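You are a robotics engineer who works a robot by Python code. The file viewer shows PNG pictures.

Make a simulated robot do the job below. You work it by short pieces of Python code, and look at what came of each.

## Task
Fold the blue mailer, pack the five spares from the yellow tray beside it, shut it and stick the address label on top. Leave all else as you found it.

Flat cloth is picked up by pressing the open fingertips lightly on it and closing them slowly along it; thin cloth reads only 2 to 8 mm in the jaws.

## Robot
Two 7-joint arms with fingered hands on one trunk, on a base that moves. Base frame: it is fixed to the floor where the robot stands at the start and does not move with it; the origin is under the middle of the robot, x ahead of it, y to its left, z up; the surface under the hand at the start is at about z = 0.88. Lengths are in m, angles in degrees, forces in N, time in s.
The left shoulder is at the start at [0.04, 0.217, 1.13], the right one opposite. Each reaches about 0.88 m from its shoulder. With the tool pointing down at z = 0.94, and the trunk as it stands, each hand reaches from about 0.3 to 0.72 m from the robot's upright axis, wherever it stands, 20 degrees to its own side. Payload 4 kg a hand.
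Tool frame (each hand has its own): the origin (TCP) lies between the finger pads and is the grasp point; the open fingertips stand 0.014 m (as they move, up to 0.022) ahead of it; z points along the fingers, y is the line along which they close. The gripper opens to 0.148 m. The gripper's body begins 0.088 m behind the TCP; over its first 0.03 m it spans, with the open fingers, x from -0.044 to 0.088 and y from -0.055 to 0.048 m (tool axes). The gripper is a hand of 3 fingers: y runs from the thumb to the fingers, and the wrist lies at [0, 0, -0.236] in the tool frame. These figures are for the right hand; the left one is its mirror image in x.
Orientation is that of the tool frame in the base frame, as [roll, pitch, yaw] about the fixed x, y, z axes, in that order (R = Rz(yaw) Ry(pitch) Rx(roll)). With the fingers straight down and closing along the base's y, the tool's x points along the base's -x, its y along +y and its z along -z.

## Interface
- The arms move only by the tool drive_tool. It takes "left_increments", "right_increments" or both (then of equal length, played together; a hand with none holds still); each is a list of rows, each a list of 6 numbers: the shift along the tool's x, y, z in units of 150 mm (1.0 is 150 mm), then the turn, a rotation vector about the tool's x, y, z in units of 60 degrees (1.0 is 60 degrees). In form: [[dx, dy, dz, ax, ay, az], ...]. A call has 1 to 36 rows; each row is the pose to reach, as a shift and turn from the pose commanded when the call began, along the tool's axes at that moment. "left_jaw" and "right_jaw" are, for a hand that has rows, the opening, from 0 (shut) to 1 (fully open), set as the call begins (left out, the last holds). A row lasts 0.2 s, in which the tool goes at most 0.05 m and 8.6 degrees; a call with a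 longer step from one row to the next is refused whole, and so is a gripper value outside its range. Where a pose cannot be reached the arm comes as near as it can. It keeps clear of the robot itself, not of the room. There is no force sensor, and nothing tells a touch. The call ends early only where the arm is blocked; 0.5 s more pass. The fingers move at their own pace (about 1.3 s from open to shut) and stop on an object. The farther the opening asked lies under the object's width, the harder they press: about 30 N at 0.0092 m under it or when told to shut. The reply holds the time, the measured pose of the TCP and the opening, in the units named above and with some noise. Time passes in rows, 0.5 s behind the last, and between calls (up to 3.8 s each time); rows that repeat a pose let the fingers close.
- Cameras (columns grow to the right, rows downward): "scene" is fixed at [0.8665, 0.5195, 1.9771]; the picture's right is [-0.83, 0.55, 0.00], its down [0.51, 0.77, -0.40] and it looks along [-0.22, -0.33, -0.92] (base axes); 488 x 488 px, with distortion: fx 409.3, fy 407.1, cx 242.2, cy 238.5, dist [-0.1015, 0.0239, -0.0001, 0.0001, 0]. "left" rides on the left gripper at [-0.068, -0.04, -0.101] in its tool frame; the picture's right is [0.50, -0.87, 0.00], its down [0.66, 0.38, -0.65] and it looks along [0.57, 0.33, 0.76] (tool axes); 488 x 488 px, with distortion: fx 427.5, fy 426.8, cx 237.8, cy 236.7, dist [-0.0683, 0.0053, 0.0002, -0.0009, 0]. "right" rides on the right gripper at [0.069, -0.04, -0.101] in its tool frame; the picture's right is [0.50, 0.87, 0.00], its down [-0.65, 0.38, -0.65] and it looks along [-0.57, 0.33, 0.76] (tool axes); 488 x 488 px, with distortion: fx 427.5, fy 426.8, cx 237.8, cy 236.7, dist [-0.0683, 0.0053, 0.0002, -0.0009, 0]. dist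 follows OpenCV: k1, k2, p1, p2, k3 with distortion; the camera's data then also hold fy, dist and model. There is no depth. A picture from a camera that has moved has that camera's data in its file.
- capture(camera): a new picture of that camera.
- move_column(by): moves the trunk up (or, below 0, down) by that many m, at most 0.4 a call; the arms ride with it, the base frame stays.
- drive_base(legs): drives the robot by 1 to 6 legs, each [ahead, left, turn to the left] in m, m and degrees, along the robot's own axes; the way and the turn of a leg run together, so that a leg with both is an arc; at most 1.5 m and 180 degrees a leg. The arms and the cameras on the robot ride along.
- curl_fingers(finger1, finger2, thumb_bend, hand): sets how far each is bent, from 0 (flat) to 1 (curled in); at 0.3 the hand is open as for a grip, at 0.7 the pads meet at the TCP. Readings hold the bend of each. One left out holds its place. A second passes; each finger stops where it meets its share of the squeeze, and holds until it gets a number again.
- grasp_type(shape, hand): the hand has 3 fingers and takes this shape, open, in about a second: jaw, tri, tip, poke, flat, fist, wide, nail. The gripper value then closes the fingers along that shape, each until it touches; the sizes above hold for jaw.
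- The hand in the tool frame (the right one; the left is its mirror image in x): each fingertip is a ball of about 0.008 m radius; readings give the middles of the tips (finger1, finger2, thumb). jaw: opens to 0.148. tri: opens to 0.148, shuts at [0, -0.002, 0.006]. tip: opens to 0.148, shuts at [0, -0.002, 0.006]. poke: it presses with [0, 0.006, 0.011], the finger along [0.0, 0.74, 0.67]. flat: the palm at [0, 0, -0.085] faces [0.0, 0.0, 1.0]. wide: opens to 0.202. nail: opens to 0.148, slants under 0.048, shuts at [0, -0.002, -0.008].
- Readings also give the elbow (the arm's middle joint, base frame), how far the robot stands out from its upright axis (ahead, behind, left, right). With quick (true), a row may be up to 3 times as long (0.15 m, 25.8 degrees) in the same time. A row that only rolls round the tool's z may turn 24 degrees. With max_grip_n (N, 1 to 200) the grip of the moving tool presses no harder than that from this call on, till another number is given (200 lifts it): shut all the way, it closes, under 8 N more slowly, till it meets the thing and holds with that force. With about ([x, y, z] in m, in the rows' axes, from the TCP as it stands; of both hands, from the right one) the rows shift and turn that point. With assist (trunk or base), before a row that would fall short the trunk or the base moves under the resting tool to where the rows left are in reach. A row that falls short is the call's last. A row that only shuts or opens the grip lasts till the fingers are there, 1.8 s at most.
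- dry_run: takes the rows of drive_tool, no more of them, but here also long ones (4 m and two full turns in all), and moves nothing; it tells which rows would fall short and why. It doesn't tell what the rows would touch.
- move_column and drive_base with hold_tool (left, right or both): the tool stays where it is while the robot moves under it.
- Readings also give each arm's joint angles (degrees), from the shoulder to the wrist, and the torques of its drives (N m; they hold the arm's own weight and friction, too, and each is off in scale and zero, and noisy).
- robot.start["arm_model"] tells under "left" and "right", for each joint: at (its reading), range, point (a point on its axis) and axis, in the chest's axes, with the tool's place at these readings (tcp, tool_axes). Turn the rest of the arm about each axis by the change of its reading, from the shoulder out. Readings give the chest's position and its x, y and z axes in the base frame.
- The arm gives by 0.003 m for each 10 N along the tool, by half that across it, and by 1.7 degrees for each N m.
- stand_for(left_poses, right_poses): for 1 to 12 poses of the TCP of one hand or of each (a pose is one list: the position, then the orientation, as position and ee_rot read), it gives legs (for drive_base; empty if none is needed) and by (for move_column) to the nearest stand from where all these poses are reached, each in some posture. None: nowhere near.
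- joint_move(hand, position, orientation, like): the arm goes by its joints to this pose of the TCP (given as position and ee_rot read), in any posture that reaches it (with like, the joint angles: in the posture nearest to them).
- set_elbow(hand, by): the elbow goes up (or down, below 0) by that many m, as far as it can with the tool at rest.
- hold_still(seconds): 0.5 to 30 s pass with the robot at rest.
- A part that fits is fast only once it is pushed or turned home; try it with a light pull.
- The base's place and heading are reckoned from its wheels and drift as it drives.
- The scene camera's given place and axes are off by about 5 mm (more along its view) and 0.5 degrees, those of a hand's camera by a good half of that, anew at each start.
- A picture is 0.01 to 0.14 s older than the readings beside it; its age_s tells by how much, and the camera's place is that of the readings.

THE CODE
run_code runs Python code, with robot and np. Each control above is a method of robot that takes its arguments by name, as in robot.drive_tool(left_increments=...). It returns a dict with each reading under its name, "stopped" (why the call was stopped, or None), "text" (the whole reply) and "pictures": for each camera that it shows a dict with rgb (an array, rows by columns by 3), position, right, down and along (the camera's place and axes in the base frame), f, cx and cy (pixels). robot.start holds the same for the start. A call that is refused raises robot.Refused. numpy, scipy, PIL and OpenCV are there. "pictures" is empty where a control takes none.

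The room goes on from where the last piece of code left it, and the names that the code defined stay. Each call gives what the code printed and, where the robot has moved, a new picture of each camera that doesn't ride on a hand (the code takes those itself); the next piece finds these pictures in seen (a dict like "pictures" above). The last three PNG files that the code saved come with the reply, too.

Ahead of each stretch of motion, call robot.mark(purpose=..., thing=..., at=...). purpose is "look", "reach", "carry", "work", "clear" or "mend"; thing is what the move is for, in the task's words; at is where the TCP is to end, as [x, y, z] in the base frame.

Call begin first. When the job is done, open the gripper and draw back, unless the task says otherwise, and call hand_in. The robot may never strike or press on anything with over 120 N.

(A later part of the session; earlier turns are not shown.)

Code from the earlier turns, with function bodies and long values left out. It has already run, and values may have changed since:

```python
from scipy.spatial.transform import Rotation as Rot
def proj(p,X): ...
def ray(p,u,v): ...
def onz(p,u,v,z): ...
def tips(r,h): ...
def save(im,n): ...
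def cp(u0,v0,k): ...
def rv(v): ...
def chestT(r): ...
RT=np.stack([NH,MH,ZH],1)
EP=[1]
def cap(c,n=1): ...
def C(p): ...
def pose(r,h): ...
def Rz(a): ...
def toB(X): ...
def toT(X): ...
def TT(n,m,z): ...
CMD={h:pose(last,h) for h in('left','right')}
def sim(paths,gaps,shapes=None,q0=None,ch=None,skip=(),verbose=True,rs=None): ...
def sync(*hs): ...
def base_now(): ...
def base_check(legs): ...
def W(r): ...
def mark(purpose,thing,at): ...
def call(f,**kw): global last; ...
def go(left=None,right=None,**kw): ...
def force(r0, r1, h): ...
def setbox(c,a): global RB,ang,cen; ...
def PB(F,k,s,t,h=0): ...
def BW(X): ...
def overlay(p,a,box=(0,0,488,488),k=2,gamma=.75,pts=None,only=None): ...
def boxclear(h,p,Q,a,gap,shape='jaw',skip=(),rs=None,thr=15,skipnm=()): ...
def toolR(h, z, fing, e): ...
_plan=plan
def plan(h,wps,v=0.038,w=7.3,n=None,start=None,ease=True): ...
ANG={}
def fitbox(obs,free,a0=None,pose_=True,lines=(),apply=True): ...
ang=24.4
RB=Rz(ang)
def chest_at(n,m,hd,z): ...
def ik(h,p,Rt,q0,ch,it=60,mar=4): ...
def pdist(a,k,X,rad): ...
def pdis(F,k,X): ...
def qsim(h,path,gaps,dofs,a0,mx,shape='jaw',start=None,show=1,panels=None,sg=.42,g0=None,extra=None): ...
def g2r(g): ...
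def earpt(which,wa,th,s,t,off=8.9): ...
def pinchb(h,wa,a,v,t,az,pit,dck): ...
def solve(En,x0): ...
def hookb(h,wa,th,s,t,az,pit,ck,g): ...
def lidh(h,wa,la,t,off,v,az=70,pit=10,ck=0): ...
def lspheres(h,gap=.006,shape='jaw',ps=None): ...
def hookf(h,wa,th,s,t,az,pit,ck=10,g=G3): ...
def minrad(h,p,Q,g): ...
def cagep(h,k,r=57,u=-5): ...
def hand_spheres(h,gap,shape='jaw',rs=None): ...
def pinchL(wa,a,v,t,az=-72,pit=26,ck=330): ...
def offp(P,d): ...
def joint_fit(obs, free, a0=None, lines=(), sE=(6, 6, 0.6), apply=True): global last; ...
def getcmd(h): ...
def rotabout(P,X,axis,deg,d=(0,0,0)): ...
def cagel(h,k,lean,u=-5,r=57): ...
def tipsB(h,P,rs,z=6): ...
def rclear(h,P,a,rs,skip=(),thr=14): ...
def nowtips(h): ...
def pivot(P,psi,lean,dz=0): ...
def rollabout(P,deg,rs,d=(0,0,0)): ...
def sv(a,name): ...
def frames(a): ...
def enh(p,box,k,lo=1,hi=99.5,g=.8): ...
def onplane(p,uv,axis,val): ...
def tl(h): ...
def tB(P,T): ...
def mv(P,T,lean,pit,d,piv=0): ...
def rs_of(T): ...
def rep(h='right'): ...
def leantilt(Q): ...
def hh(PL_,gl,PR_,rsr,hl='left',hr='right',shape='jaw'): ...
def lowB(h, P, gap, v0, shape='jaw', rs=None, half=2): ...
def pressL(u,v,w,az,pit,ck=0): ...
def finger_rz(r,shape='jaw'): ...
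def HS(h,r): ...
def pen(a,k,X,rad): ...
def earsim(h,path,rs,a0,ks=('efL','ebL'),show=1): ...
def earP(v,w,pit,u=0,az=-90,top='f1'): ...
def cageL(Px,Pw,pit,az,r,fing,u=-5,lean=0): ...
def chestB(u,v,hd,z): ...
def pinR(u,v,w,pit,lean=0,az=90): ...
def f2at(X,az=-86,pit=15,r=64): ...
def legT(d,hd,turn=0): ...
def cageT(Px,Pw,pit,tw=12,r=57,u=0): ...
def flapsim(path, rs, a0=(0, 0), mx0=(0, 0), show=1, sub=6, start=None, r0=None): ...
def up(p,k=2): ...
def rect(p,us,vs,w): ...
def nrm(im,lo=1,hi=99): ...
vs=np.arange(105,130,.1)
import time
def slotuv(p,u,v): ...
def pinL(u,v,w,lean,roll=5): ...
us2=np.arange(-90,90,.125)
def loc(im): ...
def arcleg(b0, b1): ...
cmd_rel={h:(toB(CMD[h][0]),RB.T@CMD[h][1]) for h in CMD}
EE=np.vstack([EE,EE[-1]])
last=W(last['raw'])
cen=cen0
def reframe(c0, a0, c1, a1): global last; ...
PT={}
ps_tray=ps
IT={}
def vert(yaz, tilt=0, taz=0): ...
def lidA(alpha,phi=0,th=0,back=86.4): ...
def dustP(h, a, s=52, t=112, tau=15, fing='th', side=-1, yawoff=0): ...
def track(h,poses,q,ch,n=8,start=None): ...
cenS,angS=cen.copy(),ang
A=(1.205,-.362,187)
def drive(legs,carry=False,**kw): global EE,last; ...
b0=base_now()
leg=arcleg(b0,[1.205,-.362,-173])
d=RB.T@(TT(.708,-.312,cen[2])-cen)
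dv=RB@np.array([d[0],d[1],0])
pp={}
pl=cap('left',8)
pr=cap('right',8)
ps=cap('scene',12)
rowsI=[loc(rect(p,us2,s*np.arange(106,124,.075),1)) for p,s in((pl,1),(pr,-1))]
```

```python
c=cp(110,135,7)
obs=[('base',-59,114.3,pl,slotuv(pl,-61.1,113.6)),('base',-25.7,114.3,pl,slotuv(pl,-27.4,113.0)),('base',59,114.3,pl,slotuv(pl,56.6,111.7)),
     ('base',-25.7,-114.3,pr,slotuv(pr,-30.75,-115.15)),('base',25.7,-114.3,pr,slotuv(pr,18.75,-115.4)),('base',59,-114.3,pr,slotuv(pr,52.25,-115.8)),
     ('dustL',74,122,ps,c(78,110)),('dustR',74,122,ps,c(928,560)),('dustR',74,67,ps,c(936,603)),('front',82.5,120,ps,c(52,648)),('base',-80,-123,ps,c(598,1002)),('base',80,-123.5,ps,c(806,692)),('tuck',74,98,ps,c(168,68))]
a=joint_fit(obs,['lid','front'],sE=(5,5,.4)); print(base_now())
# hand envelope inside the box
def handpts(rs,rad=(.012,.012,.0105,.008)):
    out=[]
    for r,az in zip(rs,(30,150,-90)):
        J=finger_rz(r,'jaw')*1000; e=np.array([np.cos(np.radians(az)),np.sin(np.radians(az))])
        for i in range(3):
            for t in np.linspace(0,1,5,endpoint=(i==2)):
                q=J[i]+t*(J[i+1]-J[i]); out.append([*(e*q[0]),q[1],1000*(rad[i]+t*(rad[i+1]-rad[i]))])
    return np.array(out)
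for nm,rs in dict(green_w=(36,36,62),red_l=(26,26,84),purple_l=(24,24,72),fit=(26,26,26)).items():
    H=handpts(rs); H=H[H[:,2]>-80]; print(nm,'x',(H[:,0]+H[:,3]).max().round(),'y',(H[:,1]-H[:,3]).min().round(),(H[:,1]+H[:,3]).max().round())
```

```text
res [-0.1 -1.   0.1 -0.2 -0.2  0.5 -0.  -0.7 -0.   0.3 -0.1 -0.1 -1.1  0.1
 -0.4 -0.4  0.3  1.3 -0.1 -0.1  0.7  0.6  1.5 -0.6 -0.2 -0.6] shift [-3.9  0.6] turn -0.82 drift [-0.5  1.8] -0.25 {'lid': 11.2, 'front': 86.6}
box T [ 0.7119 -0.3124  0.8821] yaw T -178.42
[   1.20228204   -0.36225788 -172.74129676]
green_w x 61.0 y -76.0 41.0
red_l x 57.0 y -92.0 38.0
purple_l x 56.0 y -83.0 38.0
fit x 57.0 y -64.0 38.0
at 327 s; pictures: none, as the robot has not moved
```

```python
from scipy.optimize import minimize
# item: half sizes along tool x and y, centre in tool y, open radii
SP=dict(fit1=(22,8,-3,(24,24,26)),fit2=(22,8,-3,(24,24,26)),green=(42,27.5,-21.5,(35,35,62)),red=(24,37,-36,(25,25,86)),purple=(20,30,-30,(23,23,73)))
HP={k:handpts(v[3]) for k,v in SP.items()}
def rect_sd(P,c,th,hx,hy):
    ex=np.array([np.sin(th),-np.cos(th)]); ey=np.array([np.cos(th),np.sin(th)]); d=P-c; a=np.abs(d@ex)-hx; b=np.abs(d@ey)-hy
    return np.hypot(np.maximum(a,0),np.maximum(b,0))+np.minimum(np.maximum(a,b),0)
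def lay(x,order):
    out=[]; done=[]
    for i,k in enumerate(order):
        u,v,th=x[3*i:3*i+3]; th=np.radians(th); hx,hy,cy,_=SP[k]; ey=np.array([np.cos(th),np.sin(th)]); ex=np.array([-np.sin(th),np.cos(th)]); c=np.array([u,v]); ax=c-cy*ey
        H=HP[k]; P=ax+H[:,:1]*ex+H[:,1:2]*ey; w=16.5-H[:,2]; m=w<95
        out+=[(78.5+w[m]*.055-np.abs(P[m,0])-H[m,3]).min(),(114.3-np.abs(P[m,1])-H[m,3]).min()]
        cam=ax+73*ex-42*ey; out.append(70-cam[0]+3)
        E=np.array([c+a*hx*ex+b*hy*ey for a in(-1,-.5,0,.5,1) for b in(-1,-.5,0,.5,1)])
        out+=[102-np.abs(E[:,1]).max(),E[:,0].min()+66,76-E[:,0].max()]
        for (c2,th2,hx2,hy2,E2) in done:
            lo=w<32; d=rect_sd(P[lo],c2,th2,hx2,hy2); out.append((np.hypot(np.maximum(d,0),np.maximum(0,w[lo]-16))+np.minimum(d,0)-H[lo,3]).min())
            out.append(min(rect_sd(E,c2,th2,hx2,hy2).min(),rect_sd(E2,c,th,hx,hy).min()))
        done.append((c,th,hx,hy,E))
    return np.array(out)
rng=np.random.default_rng(0); res=[]; t0=time.time(); order=['fit1','fit2','green','purple','red']
import itertools
while time.time()-t0<50:
    ths=[rng.choice([0,90,180]) for i in range(5)]; x0=np.ravel([[rng.uniform(-40,40),rng.uniform(-70,70)] for i in range(5)])
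    mk=lambda y: np.ravel(np.c_[y[:10].reshape(5,2),ths])
    s=minimize(lambda y:-y[10],np.r_[x0,-20],constraints=dict(type='ineq',fun=lambda y: lay(mk(y),order)-y[10]),method='SLSQP',options=dict(maxiter=40))
    res.append((lay(mk(s.x),order).min(),mk(s.x).round().astype(int).reshape(5,3).tolist()))
res.sort(key=lambda r:-r[0]); print(len(res))
for r in res[:10]: print(round(r[0],1),r[1])
```

```text
81
-3.3 [[24, 15, 180], [-36, -37, 180], [-23, 13, 90], [12, -64, 90], [-2, 61, 0]]
-4.6 [[6, 35, 90], [-6, -39, 0], [25, -11, 0], [-30, -55, 90], [19, 62, 180]]
-5.2 [[-19, -58, 90], [-1, -44, 0], [25, 49, 0], [30, -8, 180], [-21, 46, 90]]
-6.3 [[-3, 6, 180], [-31, -18, 180], [-32, 40, 0], [30, -51, 90], [23, 45, 90]]
-6.3 [[-13, -23, 0], [41, -42, 0], [-4, -66, 90], [-27, 54, 0], [25, 7, 180]]
-10.1 [[31, 35, 180], [-18, 63, 0], [-36, -44, 0], [-21, 31, 180], [18, -5, 0]]
-11.6 [[-39, 30, 180], [17, 20, 180], [9, -65, 0], [-20, -14, 180], [-8, 52, 90]]
-12.2 [[25, -57, 180], [33, 38, 90], [-32, -29, 180], [8, -25, 90], [20, 17, 0]]
-12.5 [[33, 4, 180], [16, -7, 90], [32, 57, 0], [21, -36, 90], [-20, 15, 180]]
-12.9 [[-2, 52, 180], [-2, 58, 180], [39, 58, 180], [-30, -60, 0], [-34, 52, 0]]
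at 327 s; pictures: none, as the robot has not moved
```

```python
mark('clear','side walls of the blue mailer',pose(last,'right')[0]+[0,0,.11])
r0=last
PR=pose(last,'right'); PL_=pose(last,'left')
go(left=[(CMD['left'][0]+[0,0,.002],CMD['left'][1])]*2,right=[(PR[0]+RB@[0,-.002,.002],CMD['right'][1])]*2,left_jaw=.145,right_jaw=.23); rep('left'); rep('right')
pl=cap('left',8); pr=cap('right',8)
vs3=np.arange(108,120,.05)
save(np.vstack([loc(rect(p,us2,s*vs3,1)) for p,s in((pl,1),(pr,-1))]+[nrm(rect(p,us2,s*vs,85),1,70) for p,s in((pl,1),(pr,-1))]),'a.png')
save(np.hstack([enh(pl,(0,0,488,488),1.5),enh(pr,(0,0,488,488),1.5)]),'b.png')
```

```text
left B [ 18.9 121.5  21.3] err [-2.6 -1.4 -1. ] ang 0.6 gap 0.0296 q [  94.   18.  -98.  113. -147.  100.  -32.] elbT [ 0.85 -0.71  1.15]
right B [ -17.4 -132.2   19.5] err [-5.2 -2.1  2.2] ang 0.9 gap 0.0334 q [  94.   48.  -94.  117.  124. -110.   64.] elbT [0.84 0.07 1.15]
[[39.7, 130.4, 24.7], [5.4, 133.8, 8.3], [20.1, 98.9, 14.8]] [0.62, 0.63, 0.62] F [ 0.9  0.2 -0.8] other [ -17.4 -132.2   19.5] []
[[-23.4, -107.7, 11.4], [6.0, -139.9, 15.5], [-34.5, -150.6, 14.0]] [0.6, 0.61, 0.61] F [-0.2 -3.4  0.2] other [ 18.9 121.5  21.3] []
at 329 s; pictures: scene, a.png, b.png
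```

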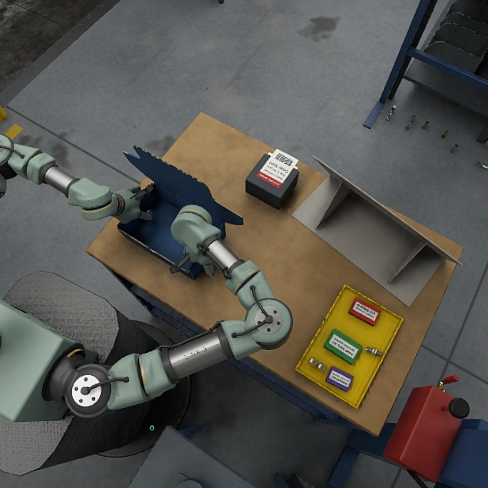

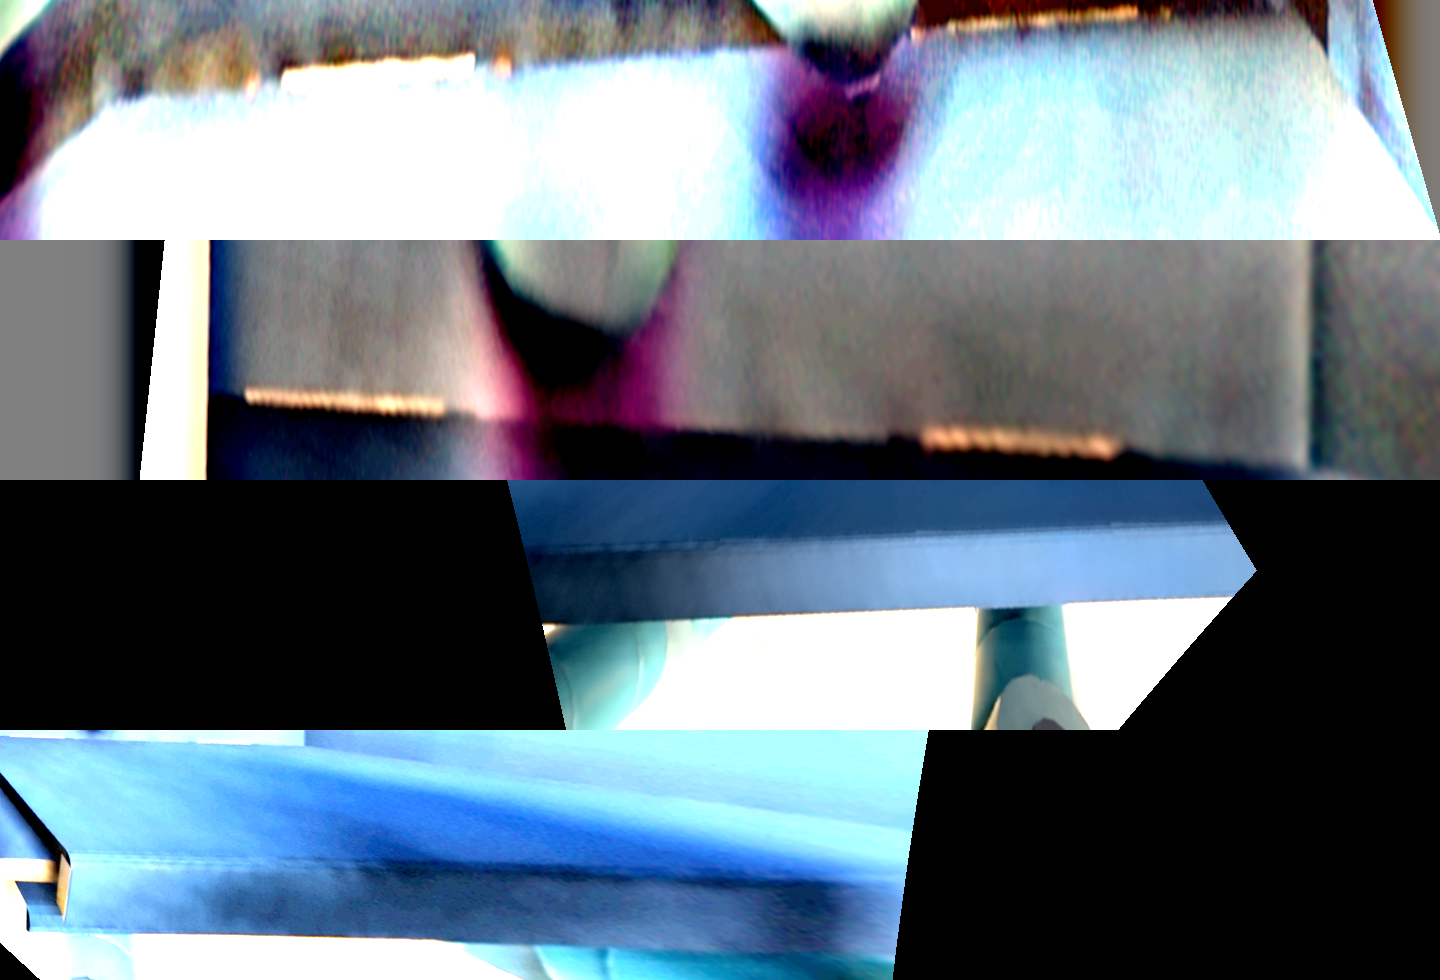

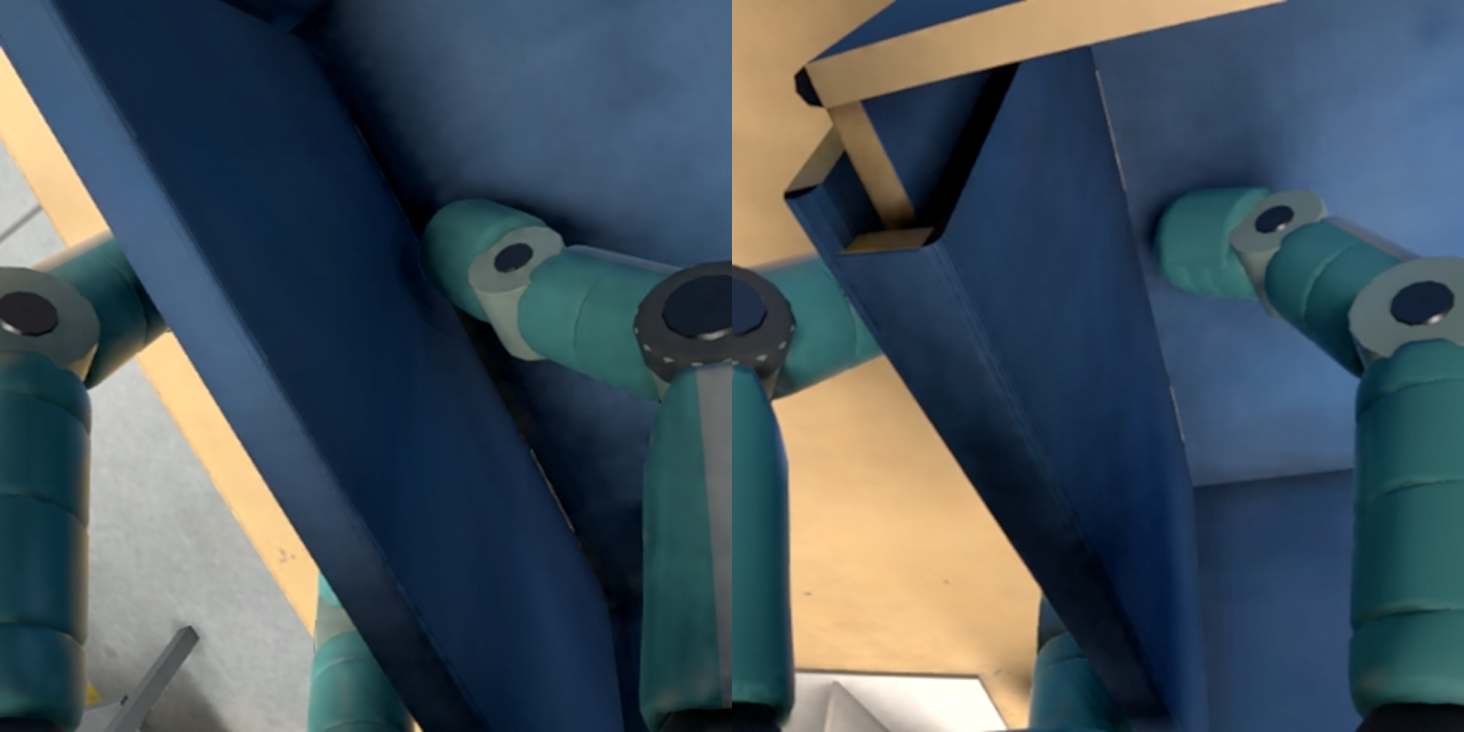

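```python
obs=[('base',-25.7,114.3,pl,slotuv(pl,-26.2,110.9)),('base',59,114.3,pl,slotuv(pl,56.3,108.4)),('base',-59,114.3,pl,slotuv(pl,-59,111.8)),
     ('base',-42.4,-114.3,pr,slotuv(pr,-46.9,-115.9)),('base',42.4,-114.3,pr,slotuv(pr,37.7,-117.9))]
fitbox(obs,[])
ZF=.8804+.002
def itemP(k,cy,yaz,z,dx=0):
    Q=vert(yaz); c_=IT[k]['c']; return TT(c_[0],c_[1],z)-Q@[dx,cy,0],Q
sync(); pR,QR=CMD['right']; pL,QL=CMD['left']
Hov=itemP('fit1',-.009,180.3,.975)
wR=[(pR+[0,0,.05],QR),(pR+[0,0,.098]+RB@[-.004,-.006,0],QR),(TT(.77,-.05,1.015),vert(-150)),Hov]
paR=plan('right',wR); paL=plan('left',[(pL+[0,0,.05],QL),(pL+[0,0,.10],QL),(pL+[0,0,.125]+RB@[0,.04,0],QL)])
sim({'right':paR,'left':paL},{'right':.033,'left':.03})
for h,pa in (('right',paR),('left',paL)):
    print(h,[boxclear(h,p,Q,ANG,.033,thr=6) for p,Q in pa[:8]])
```

```text
res [ 0.   0.3 -5.6  0.   1.4 -0.1 -3.3 -0.2 -0.3 -2.1] shift B [-2.6 -3.2] turn -0.67 {}
box T [ 0.7145 -0.3091  0.8821] yaw T -179.09
right 16 rows err 0.0000 q [ 113.   92.  -96.   92.  141. -136.   58.] elb [1.08 0.21 1.13] wr [0.81 0.21 1.21]
left 6 rows err 0.0000 q [ 113.   24.  -98.  113. -126.   96.  -39.] elb [ 0.89 -0.74  1.26] wr [ 0.81 -0.47  1.24]
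   l-table 16 f2tip@0 | r-tray 67 f1tip@15 | r-table 22 f1tip@0
right ['ebR:5f2 outR:2f2 topR:6f2 inR:2f1tip', 'ebR:5f2 outR:2f2 topR:4f2 inR:2f1tip', '', '', '', '', '', '']
left ['outL:4f1tip', 'outL:4f1tip topL:5f1', '', '', '', '']
at 329 s; pictures: none, as the robot has not moved
```

```python
mark('reach','first steel fitting in the yellow tray',itemP('fit1',-.009,180.3,.897)[0])
go(left=paL,right=paR)
pr=cap('right',6); ps=cap('scene',6)
pts=[onz(C(ps_tray),*uv,.896) for k in ('tray','red','green','purple') for uv in PT[k]]+[onz(C(ps_tray),*uv,.891) for k in ('fit1','fit2') for uv in PT[k]]
save(overlay(pr,None,(0,0,488,488),2,pts=np.array(pts)),'a.png'); save(overlay(ps,ANG,(85,130,255,300),5),'b.png')
```

```text
left B [ 19.5 165.1 147.4] err [-0.5  0.1  1.1] ang 0.1 gap 0.0296 q [ 108.   24.  -90.  112. -133.  106.  -45.] elbT [ 0.88 -0.74  1.23]
right B [ -99.6 -517.5   92.1] err [ 0.3  0.2 -0.8] ang 0.2 gap 0.0332 q [ 116.   92.  -99.   92.  142. -138.   59.] elbT [1.08 0.21 1.13]
at 332 s; pictures: scene, a.png, b.png
```

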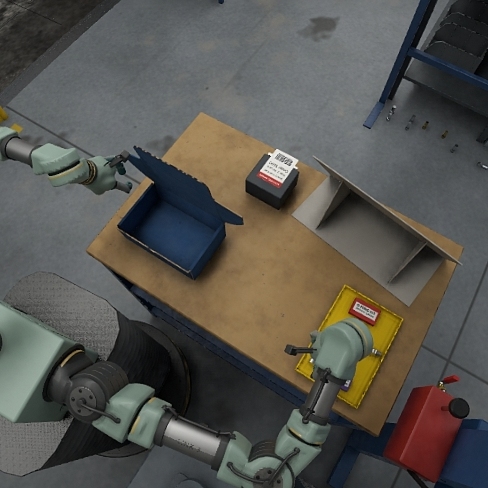

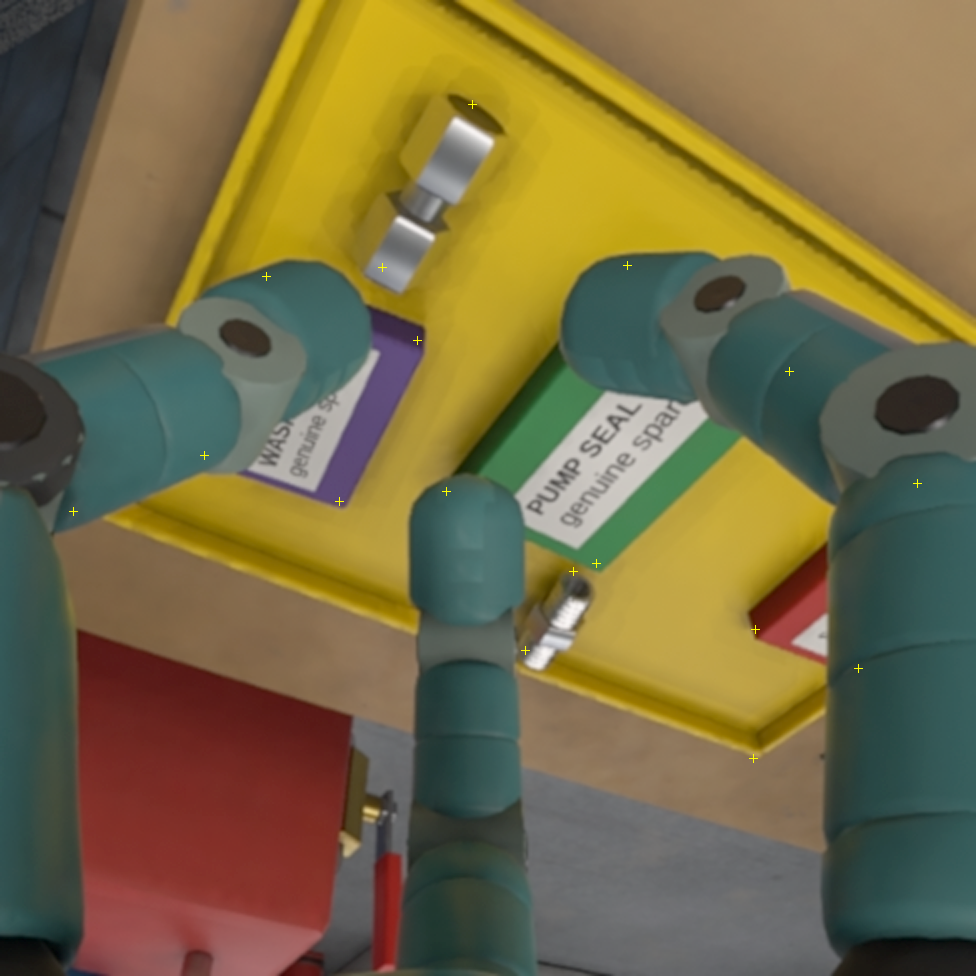

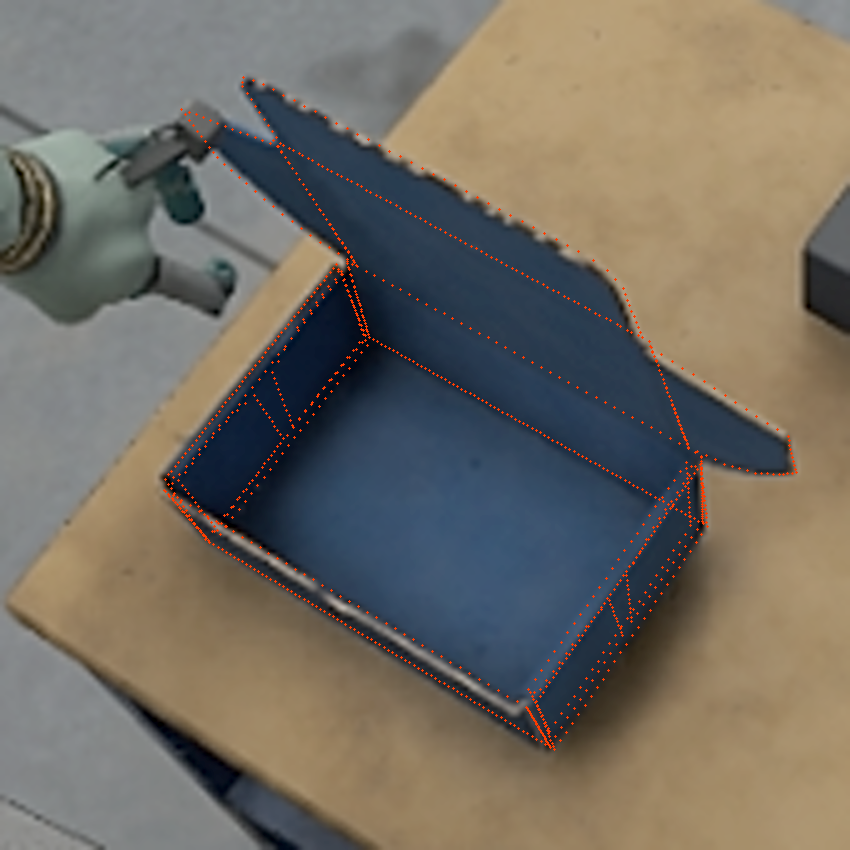

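```python
def tri2(obs):
    A_=np.zeros((3,3)); b_=np.zeros(3)
    for p,uv in obs:
        q=C(p); d=ray(q,*uv); d=d/np.linalg.norm(d); M=np.eye(3)-np.outer(d,d); w=1/np.linalg.norm(q['position']-TT(.72,.25,.89))**2*0+1; A_+=w*M; b_+=w*M@q['position']
    X=np.linalg.solve(A_,b_); return toT(X).round(4),[round(float(np.linalg.norm(proj(C(p),X)-uv)),1) for p,uv in obs]
h2=cp(0,0,2)
print('purple',tri2([(ps_tray,PT['purple'][0]),(pr,h2(426,340))]),tri2([(ps_tray,PT['purple'][1]),(pr,h2(346,507))]))
print('green',tri2([(ps_tray,PT['green'][1]),(pr,h2(600,570))]))
print('red',tri2([(ps_tray,PT['red'][2]),(pr,h2(755,636))]))
print('tray',tri2([(ps_tray,PT['tray'][1]),(pr,h2(760,757))]))
q=C(pr)
for z in (.897,.899,.901):
    X=np.array([toT(onz(q,*h2(*uv),z)) for uv in [(456,116),(495,139),(403,293),(364,273)]]); print(z,X[:,:2].round(4).tolist(),X.mean(0).round(4))
for z in (.889,.891,.893): print(z,[toT(onz(q,*h2(*uv),z)).round(4)[:2].tolist() for uv in [(476,115),(577,589),(538,660),(556,632)]])
save(np.hstack([enh(pr,(160,30,270,160),7),enh(pr,(230,260,320,390),7)]),'a.png')
```

```text
purple (array([0.7981, 0.2436, 0.8937]), [0.4, 2.1]) (array([0.7933, 0.3027, 0.8975]), [0.5, 2.3])
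green (array([0.7147, 0.2866, 0.8998]), [0.2, 1.0])
red (array([0.6494, 0.2874, 0.8997]), [0.1, 0.2])
tray (array([0.5904, 0.3498, 0.8958]), [0.5, 1.8])
0.897 [[0.818, 0.1903], [0.8085, 0.1904], [0.8088, 0.2328], [0.8191, 0.2326]] [0.8136 0.2115 0.897 ]
0.899 [[0.8182, 0.1897], [0.8089, 0.1898], [0.8092, 0.2317], [0.8193, 0.2315]] [0.8139 0.2107 0.899 ]
0.901 [[0.8185, 0.1891], [0.8093, 0.1892], [0.8095, 0.2307], [0.8196, 0.2305]] [0.8142 0.2099 0.901 ]
0.889 [[0.8131, 0.1902], [0.7075, 0.3067], [0.698, 0.3457], [0.7011, 0.329]]
0.891 [[0.8135, 0.1897], [0.709, 0.3049], [0.6995, 0.3435], [0.7026, 0.327]]
0.893 [[0.8138, 0.1891], [0.7104, 0.3032], [0.701, 0.3413], [0.7042, 0.325]]
at 332 s; pictures: a.png
```

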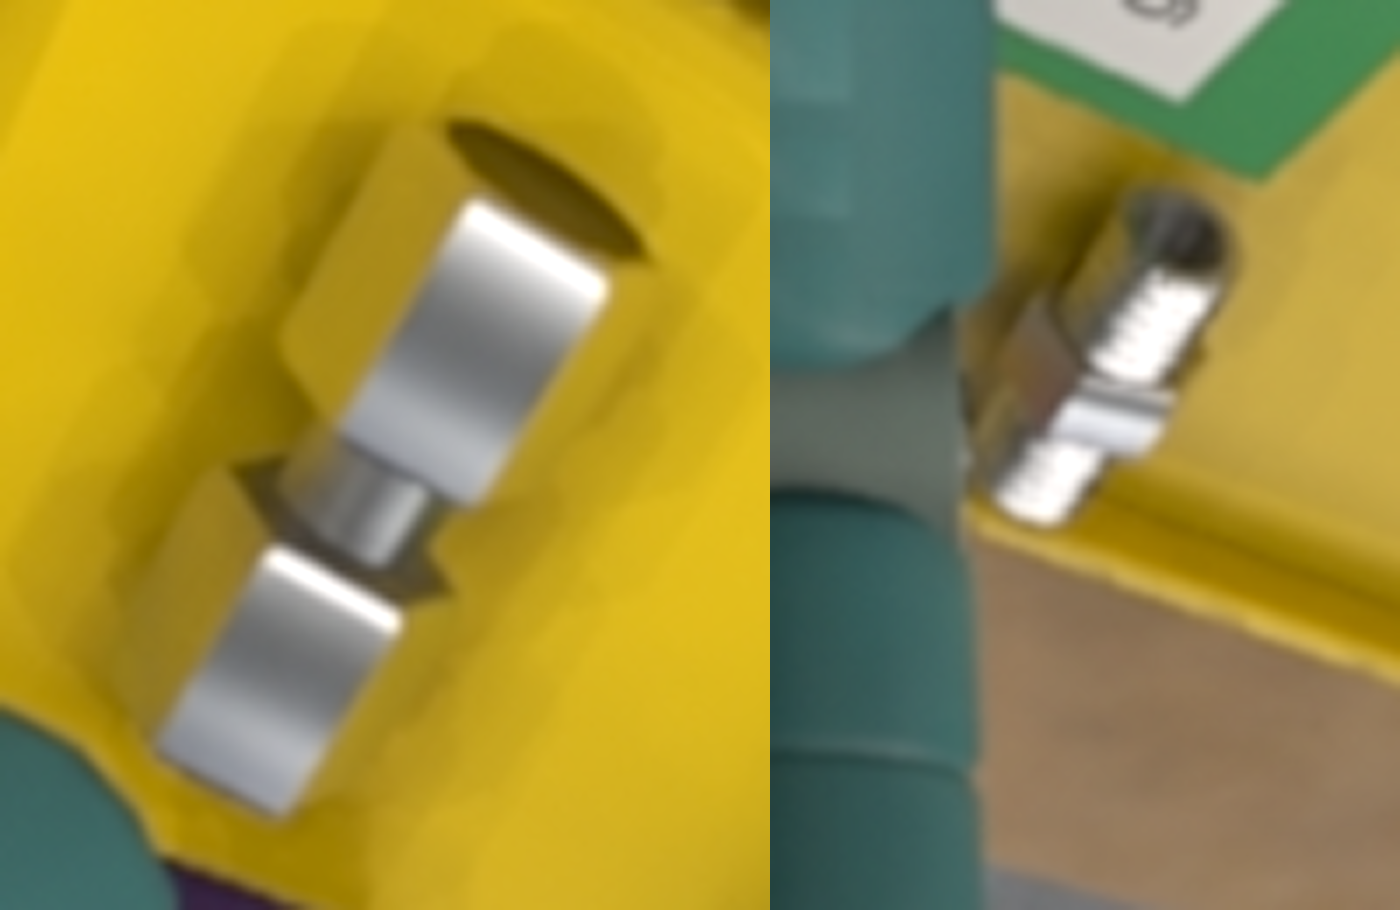

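```python
IT['fit1']['c']=np.array([.8140,.2107,.891])
call('curl_fingers',finger1=.63,finger2=.63,thumb_bend=.56,hand='right'); print(last['right_fingertips'])
ft=np.array(last['right_fingertips']); cy=((ft[0,1]+ft[1,1])/2+ft[2,1])/2; print(cy)
G1=itemP('fit1',cy,180.0,.8975); r0=last
pa=plan('right',[(G1[0]+[0,0,.03],G1[1]),G1],v=.025)
go(right=pa); print(toT(tips(last,'right')).round(4),force(r0,last,'right'))
pr=cap('right',3); save(enh(pr,(0,0,488,488),2),'a.png')
```

```text
[[0.018, 0.0114, 0.0054], [-0.0175, 0.0099, 0.0064], [-0.0004, -0.0341, 0.006]]
-0.011725
right B [ -95.1 -517.5   17.2] err [0.9 0.9 1.8] ang 0.2 gap 0.0331 q [ 109.   94. -105.   93.  127. -115.   44.] elbT [1.08 0.21 1.12]
[[0.79   0.1918 0.8939]
 [0.7914 0.2273 0.8929]
 [0.8355 0.2103 0.8933]] [-0.4 -0.7  7.5]
at 335 s; pictures: scene, a.png
```

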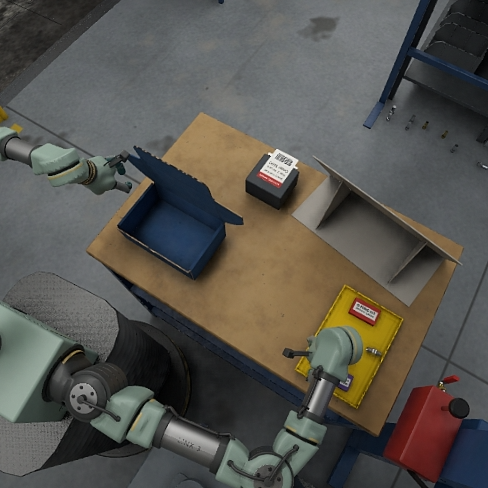

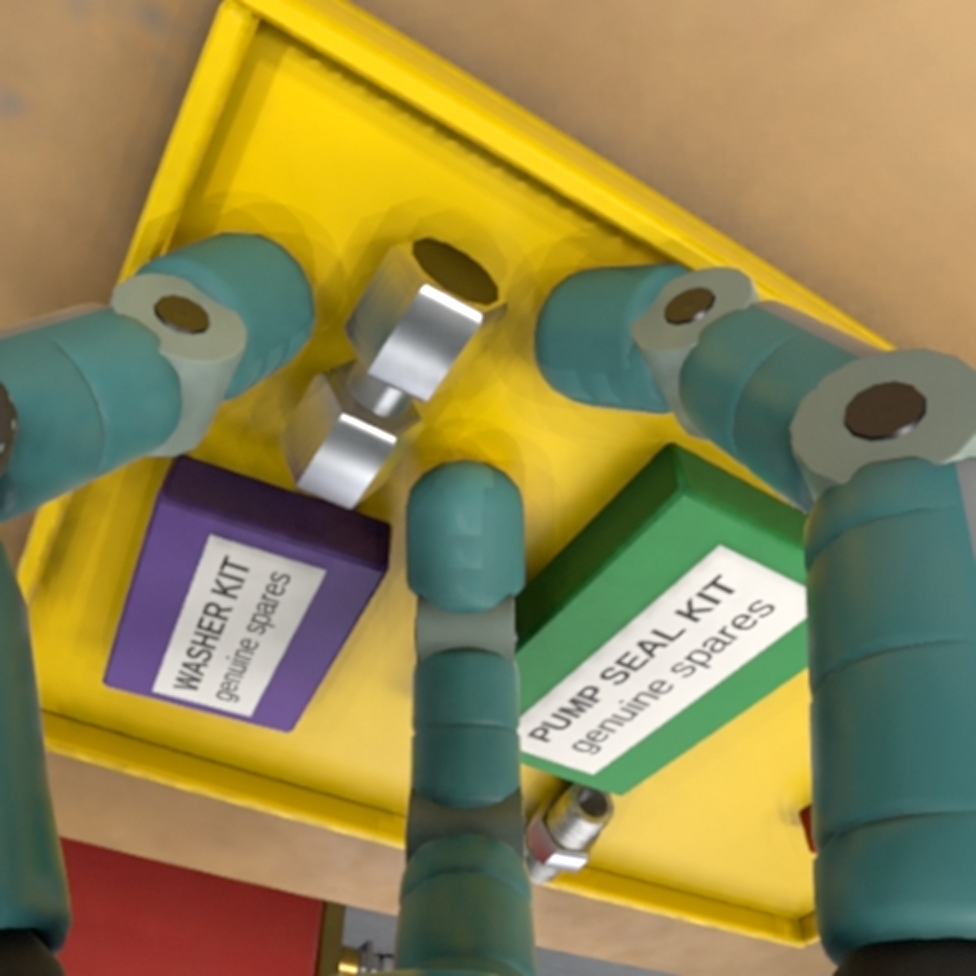

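```python
pr_low=pr; ZF=.885
Gc=(G1[0]+[0,0,.002],G1[1])
go(right=[Gc]*3,right_jaw=0,max_grip_n=20); print(last['right_fingertips'],last['right_shape'],toT(tips(last,'right')).round(4))
pr=cap('right',2); save(enh(pr,(0,0,488,488),2),'a.png')
```

```text
right B [ -95.7 -517.1   18. ] err [0.3 1.3 0.6] ang 0.2 gap 0.0194 q [ 109.   94. -105.   93.  127. -115.   44.] elbT [1.09 0.21 1.12]
[[0.0083, 0.0051, 0.0071], [-0.01, 0.0062, 0.0061], [0.0001, -0.0262, 0.0071]] jaw [[0.7969 0.2011 0.893 ]
 [0.7957 0.2194 0.894 ]
 [0.8281 0.2094 0.893 ]]
at 336 s; pictures: scene, a.png
```

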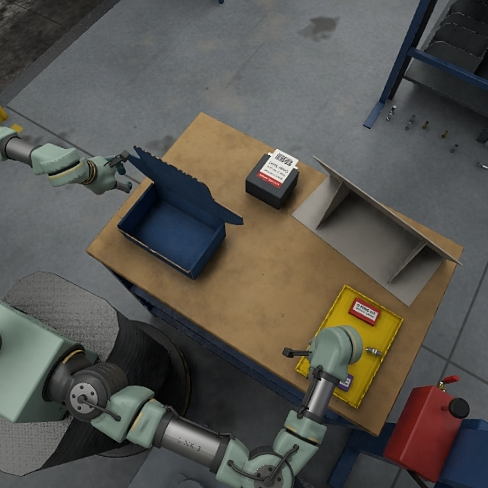

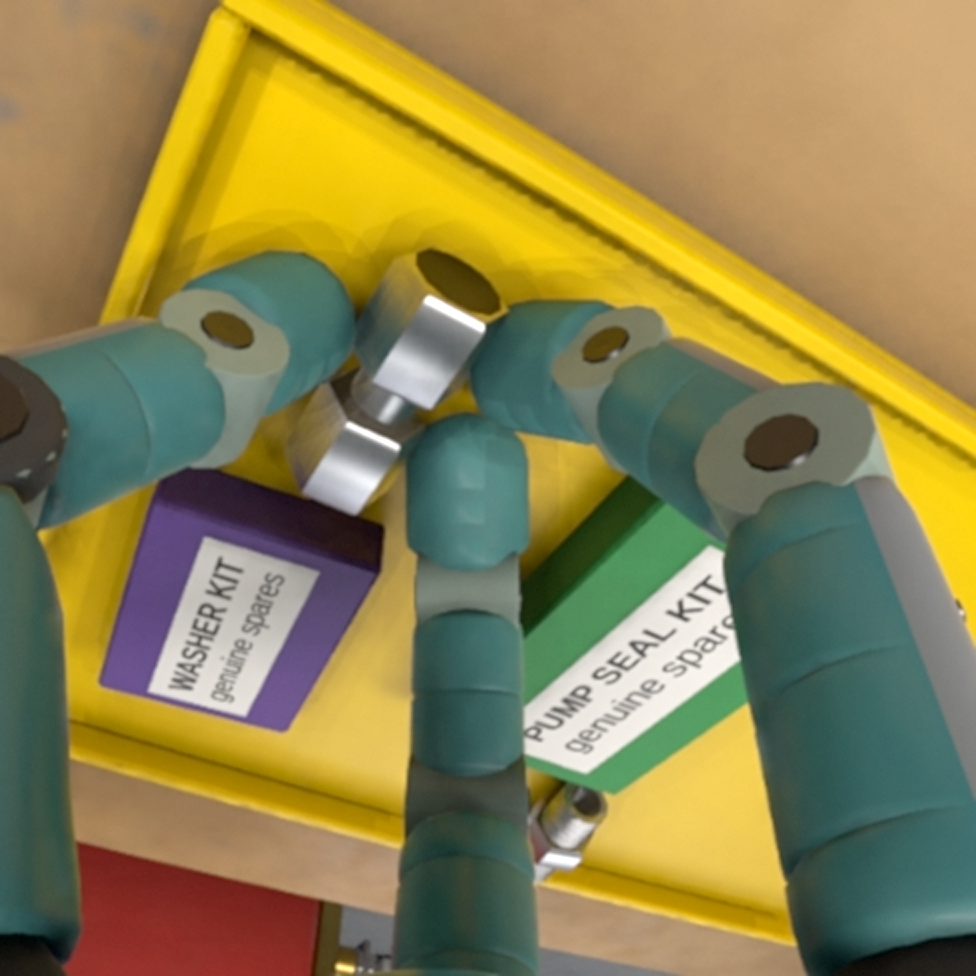

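```python
def boxP(u,v,w,cy,yb,dx=0):
    # item centre at (u,v); yb: azimuth of the tool's y in box axes
    Q=vert(ang-24.4+yb); return BW([u,v,w])-Q@[dx,cy,0],Q
def upz(P,d): return (P[0]+[0,0,d],P[1])
def carry_path(P0,P1,wz=118):
    zt=BW([0,0,wz])[2]; a,b=P0[0].copy(),P1[0].copy(); d=(b-a)*[1,1,0]; L=np.linalg.norm(d); e=d/L
    sl=lambda t: Rot.from_rotvec(Rot.from_matrix(P1[1]@P0[1].T).as_rotvec()*t).as_matrix()@P0[1]
    at=lambda s,z: np.r_[(a+e*s)[:2],z]
    return [(a+[0,0,.03],P0[1]),(at(.03,a[2]+.07),sl(.05)),(at(.15,zt),sl(.3)),(at(L-.12,zt+.004),sl(.85)),(at(L-.02,zt-.002),sl(1)),(at(L,zt-.018),P1[1])]
D1=boxP(32,50,15.7,-.012,0)
mark('carry','first steel fitting into the blue mailer',D1[0])
pa=plan('right',carry_path(CMD['right'],D1,122),v=.042)
sim({'right':pa},{'right':.02}); print([boxclear('right',p,Q,ANG,.02,rs=(11,11,26),thr=14) for p,Q in pa[-9:]], boxclear('right',*D1,ANG,.02,rs=(20,20,33)))
```

```text
right 18 rows err 0.0000 q [ 104.   19.  -95.   85.  139. -110.  108.] elb [ 0.79 -0.1   1.21] wr [ 0.68 -0.36  1.22]
   r-tray 22 f1@0 | r-table 25 f1tip@0 | a- -8 th/cam@17
['', '', '', 'tuck:4wrist', 'lid:14body tuck:-7wrist', 'lid:4body tuck:-15wrist', 'lid:-5body tuck:-24wrist', 'lid:-11body tuck:-35wrist', 'lid:-12body tuck:-39wrist'] base:2f2tip back:5f2 lid:-37wrist tuck:-44wrist dustL:7wrist inL:13f1
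at 336 s; pictures: none, as the robot has not moved
```

```python
def sideP(h,a,psi,pit=0,s=42,t=105,roll=0):
    # hand from the side on the dust flap; psi: yaw from the side toward the front; thumb on the flap's inner face
    sg=1 if h=='left' else -1; F=frames(a); k='dustL' if h=='left' else 'dustR'; ps_,pt=np.radians([psi,pit])
    z=np.array([np.sin(ps_)*np.cos(pt),-sg*np.cos(ps_)*np.cos(pt),-np.sin(pt)]); n=F[k][3]
    e2=F[k][2]; th=np.cross(e2,z); th*=np.sign(th@n)
    Q=toolR(h,z,'th',th); return BW(PB(F,k,s,t,-.8))-Q@[0,-.002,.006],Q
def tuckP(h,a,s=52,t=93,lead=0,yaw=0):
    sg=1 if h=='left' else -1; F=frames(a); o,e1,e2,n=F['tuck']; z=-sg*e2*np.cos(np.radians(yaw))-e1*np.sin(np.radians(yaw))
    Q=toolR(h,z,'th',n); Q=rv(RB@np.array([0,-1.,0])*np.radians(lead))@Q
    return BW(PB(F,'tuck',s,sg*t,-.8))-Q@[0,-.002,.006],Q
ch0=chestT(last)
for dz in (0,.08,.16):
  ch=(ch0[0]+[0,0,dz],ch0[1]); print('trunk',dz)
  for h in ('left','right'):
    seq=[]
    if h=='right': st=boxP(-20,-50,130,-.03,90); q=track(h,[CMD[h],upz(CMD[h],.1),st],np.array(last[h+'_joint angles']),ch,n=14)[-1][0]; seq=[tuckP(h,lidA(82,0,0)),tuckP(h,lidA(80,0,55)),tuckP(h,lidA(80,0,110)),tuckP(h,lidA(80,0,55))]
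    else: st=CMD[h]; q=np.array(last[h+'_joint angles'])
    seq+=[sideP(h,lidA(82,0,58),0,7),sideP(h,lidA(80,48,58),55,5),sideP(h,lidA(76,97,58),60,5),sideP(h,lidA(45,97,58),60,0)]
    o=track(h,[st]+seq,q,ch,n=14)
    print(h,' | '.join(f'{e*1000:.0f} {q.round().astype(int).tolist()} ez{P_[3][2]:.2f}' for q,e,P_ in o[1:]))
```

```text
trunk 0
left 45 [55, 25, -26, 83, -92, 88, -168] ez0.96 | 28 [37, 27, -27, 132, -160, 67, -96] ez0.88 | 54 [30, 21, -24, 134, -160, 67, -104] ez0.84 | 55 [5, -11, -4, 138, -160, 74, -168] ez0.77
right 37 [55, 29, 6, 84, 152, -116, 83] ez0.97 | 0 [46, 28, 13, 97, 153, -116, 31] ez0.92 | 0 [40, 26, 15, 97, 153, -118, -28] ez0.89 | 0 [44, 41, -3, 97, 155, -95, 12] ez0.95 | 0 [49, 37, 2, 73, 160, -126, 72] ez0.96 | 0 [19, 29, 19, 138, 85, -85, 107] ez0.84 | 28 [19, 64, -17, 140, 38, -44, 140] ez0.98 | 36 [-6, 44, 2, 140, 44, -33, 87] ez0.86
trunk 0.08
left 75 [49, 31, -34, 85, -86, 76, -168] ez1.01 | 58 [19, 12, -16, 129, -160, 66, -120] ez0.88 | 34 [11, 1, -12, 130, -160, 63, -134] ez0.85 | 33 [-3, -10, -9, 133, -160, 61, -168] ez0.85
right 11 [45, 33, 1, 85, 153, -109, 68] ez1.01 | 0 [35, 28, 12, 96, 153, -114, 19] ez0.96 | 0 [31, 25, 14, 94, 153, -119, -40] ez0.94 | 0 [34, 40, -2, 96, 155, -95, 2] ez0.99 | 0 [42, 40, -5, 70, 160, -118, 54] ez1.02 | 0 [5, 24, 19, 134, 81, -70, 88] ez0.88 | 6 [2, 24, 10, 140, 62, -64, 96] ez0.88 | 7 [-14, 31, 3, 140, 43, -34, 74] ez0.89
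trunk 0.16
left 88 [43, 32, -37, 87, -89, 69, -168] ez1.07 | 74 [12, 17, -22, 122, -157, 47, -117] ez0.95 | 8 [1, -18, 0, 125, -160, 70, -164] ez0.94 | 5 [-5, 6, -21, 122, -155, 33, -151] ez0.92
right 0 [38, 40, -13, 81, 159, -97, 45] ez1.08 | 0 [27, 30, 7, 91, 153, -110, 2] ez1.02 | 0 [24, 24, 12, 87, 152, -119, -53] ez1.00 | 0 [27, 38, -3, 91, 155, -97, -9] ez1.04 | 0 [38, 38, -9, 62, 160, -118, 41] ez1.08 | 0 [-3, 19, 18, 125, 83, -61, 66] ez0.94 | 0 [-6, 12, 14, 132, 68, -58, 71] ez0.93 | 0 [-17, 11, 13, 127, 80, -40, 25] ez0.94
at 336 s; pictures: none, as the robot has not moved
```

```python
def boxP(u,v,w,cy,yb,lean=0,dx=0):
    # item centre at (u,v), w: height of the fingertips' middles there; yb: azimuth of the tool's y in box axes
    Q=rv(RB@np.array([0,1.,0])*np.radians(-lean))@vert(ang-24.4+yb); return BW([u,v,w])-Q@[dx,cy,.006],Q
def carry_path(P0,P1,wz=122,back=0):
    zt=BW([0,0,wz])[2]; a=P0[0].copy(); b=P1[0]+RB@[-back/1000,0,0]; d=(b-a)*[1,1,0]; L=np.linalg.norm(d); e=d/L
    sl=lambda t: Rot.from_rotvec(Rot.from_matrix(P1[1]@P0[1].T).as_rotvec()*t).as_matrix()@P0[1]
    at=lambda s,z: np.r_[(a+e*s)[:2],z]
    return [(a+[0,0,.03],P0[1]),(at(.03,a[2]+.07),sl(.05)),(at(.15,zt),sl(.3)),(at(L-.12,zt+.004),sl(.85)),(at(L-.025,zt-.002),sl(1)),(at(L,zt-.022),P1[1])]
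D1=boxP(36,46,12.6,-.012,0,12); print(tipsB('right',D1,(11,11,26)))
pa=plan('right',carry_path(CMD['right'],D1,124,25),v=.042)
paL=plan('left',[(CMD['left'][0]+RB@[-.01,.075,.01],CMD['left'][1])],v=.02)
sim({'right':pa,'left':paL},{'right':.02}); print([boxclear('right',p,Q,ANG,.02,rs=(11,11,26),thr=14) for p,Q in pa[-9:]], boxclear('right',*D1,ANG,.02,rs=(20,20,33)))
pd=plan('right',[upz(D1,.03),D1],v=.025,start=pa[-1]); print([boxclear('right',p,Q,ANG,.02,rs=(11,11,26),thr=14) for p,Q in pd])
sim({'right':pa+pd,'left':paL},{'right':.02})
```

```text
[[53.1 55.5 16.2]
 [53.1 36.5 16.2]
 [22.3 46.   9.7]]
right 18 rows err 0.0000 q [ 106.   23.  -95.  103.  126. -105.  120.] elb [ 0.79 -0.08  1.22] wr [ 0.75 -0.35  1.21]
left 6 rows err 0.0001 q [ 114.   36.  -97.  117. -126.   97.  -47.] elb [ 0.93 -0.8   1.25] wr [ 0.82 -0.55  1.25]
   r-tray 22 f1@0 | r-table 25 f1tip@0 | a- 49 th/cam@17
['', '', '', '', '', '', '', '', ''] base:0thtip back:12f1 lid:7wrist tuck:2wrist
['tuck:13wrist', 'tuck:0wrist', 'lid:12wrist tuck:-2wrist', 'base:11thtip lid:9wrist tuck:1wrist', 'base:2thtip lid:7wrist tuck:2wrist']
right 23 rows err 0.0001 q [  95.   22.  -96.  100.  113. -101.  116.] elb [ 0.78 -0.08  1.15] wr [ 0.72 -0.35  1.13]
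left 6 rows err 0.0001 q [ 114.   36.  -98.  117. -125.   96.  -47.] elb [ 0.93 -0.8   1.25] wr [ 0.82 -0.55  1.25]
   r-tray 22 f1@0 | r-table 5 thtip@22 | a- 46 th/cam@18
at 336 s; pictures: none, as the robot has not moved
```

```python
D1=boxP(35,46,12.8,-.012,0,13)
pa=plan('right',carry_path(CMD['right'],D1,124,28),v=.042)
go(right=pa,left=paL); print(last['right_fingertips'])
pr=cap('right',3); save(overlay(pr,ANG,only=('base','back','inL','inR','front')),'a.png')
```

```text
left B [ 10.2 239.9 157. ] err [ 0.1 -0.1  0.7] ang 0.1 gap 0.0296 q [ 109.   36.  -90.  118. -131.  104.  -51.] elbT [ 0.92 -0.81  1.23]
right B [ 16.1  47.4 101.8] err [-1.2  1.4 -0.2] ang 0.1 gap 0.0156 q [ 110.   23. -100.  106.  124. -100.  119.] elbT [ 0.8  -0.08  1.24]
[[0.0053, 0.0027, 0.0065], [-0.0058, 0.0029, 0.0044], [-0.0001, -0.0227, 0.0051]]
at 341 s; pictures: scene, a.png
```

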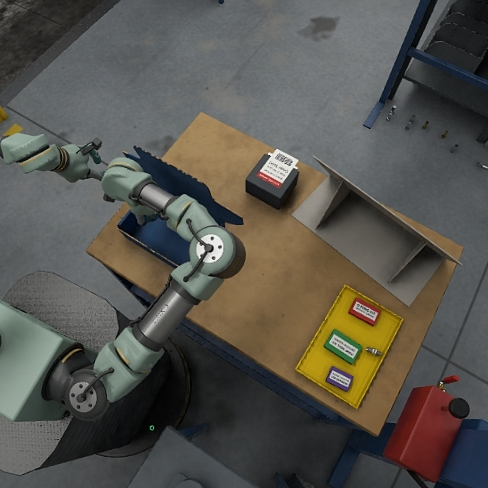

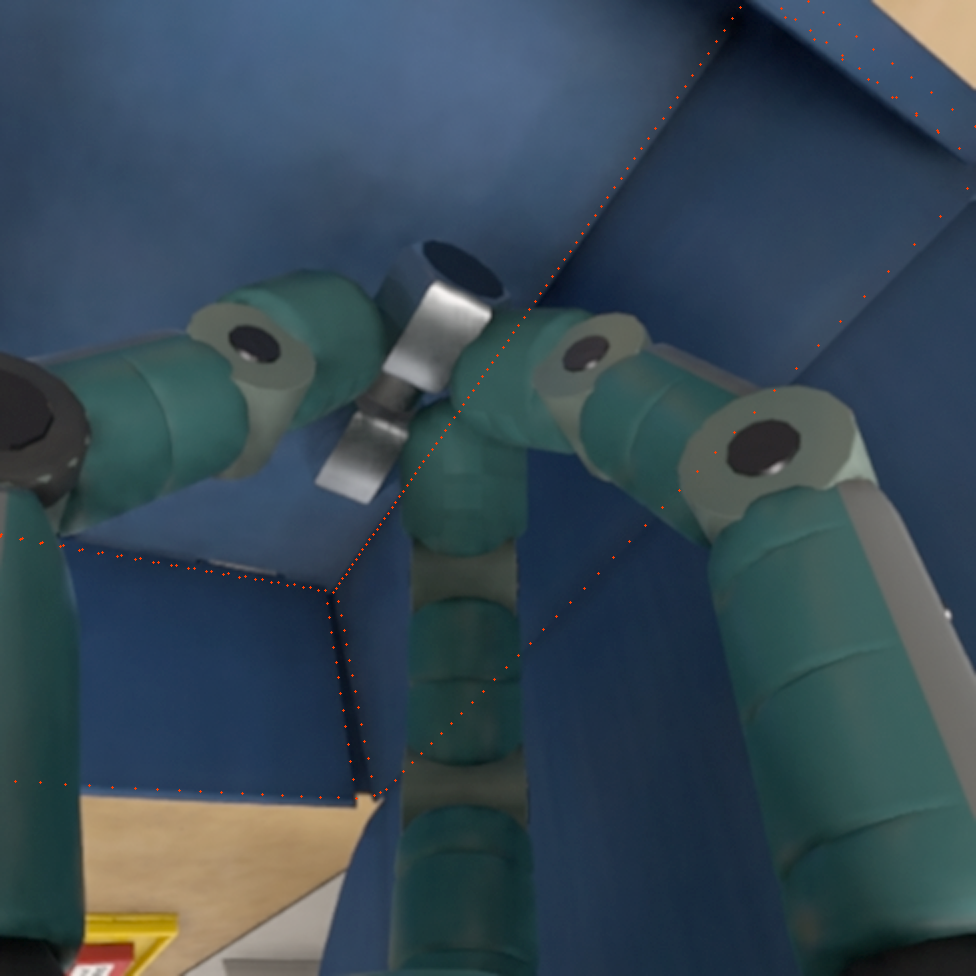

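```python
pd=plan('right',[(D1[0]+RB@[-.014,0,.04],D1[1]),(D1[0]+RB@[-.003,0,.014],D1[1]),D1],v=.028); r0=last
go(right=pd); print(toB(tips(last,'right')).round(1),force(r0,last,'right'))
mark('clear','first steel fitting',D1[0])
call('curl_fingers',finger1=.63,finger2=.63,thumb_bend=.565,hand='right'); print(last['right_fingertips'])
pr=cap('right',3); save(overlay(pr,ANG,only=('base','back','inL','inR','front')),'a.png')
```

```text
right B [43.8 46.1 23.4] err [-1.6  0.1  2.1] ang 0.1 gap 0.0158 q [  99.   22. -100.  102.  112.  -96.  116.] elbT [ 0.78 -0.08  1.17]
[[49.1 51.8 18.3]
 [48.3 40.3 19.6]
 [24.8 46.6 13.2]] [-0.  -0.9  3.3]
[[0.018, 0.0109, 0.0064], [-0.0174, 0.0102, 0.0058], [0.0009, -0.0285, 0.0071]]
at 344 s; pictures: scene, a.png
```

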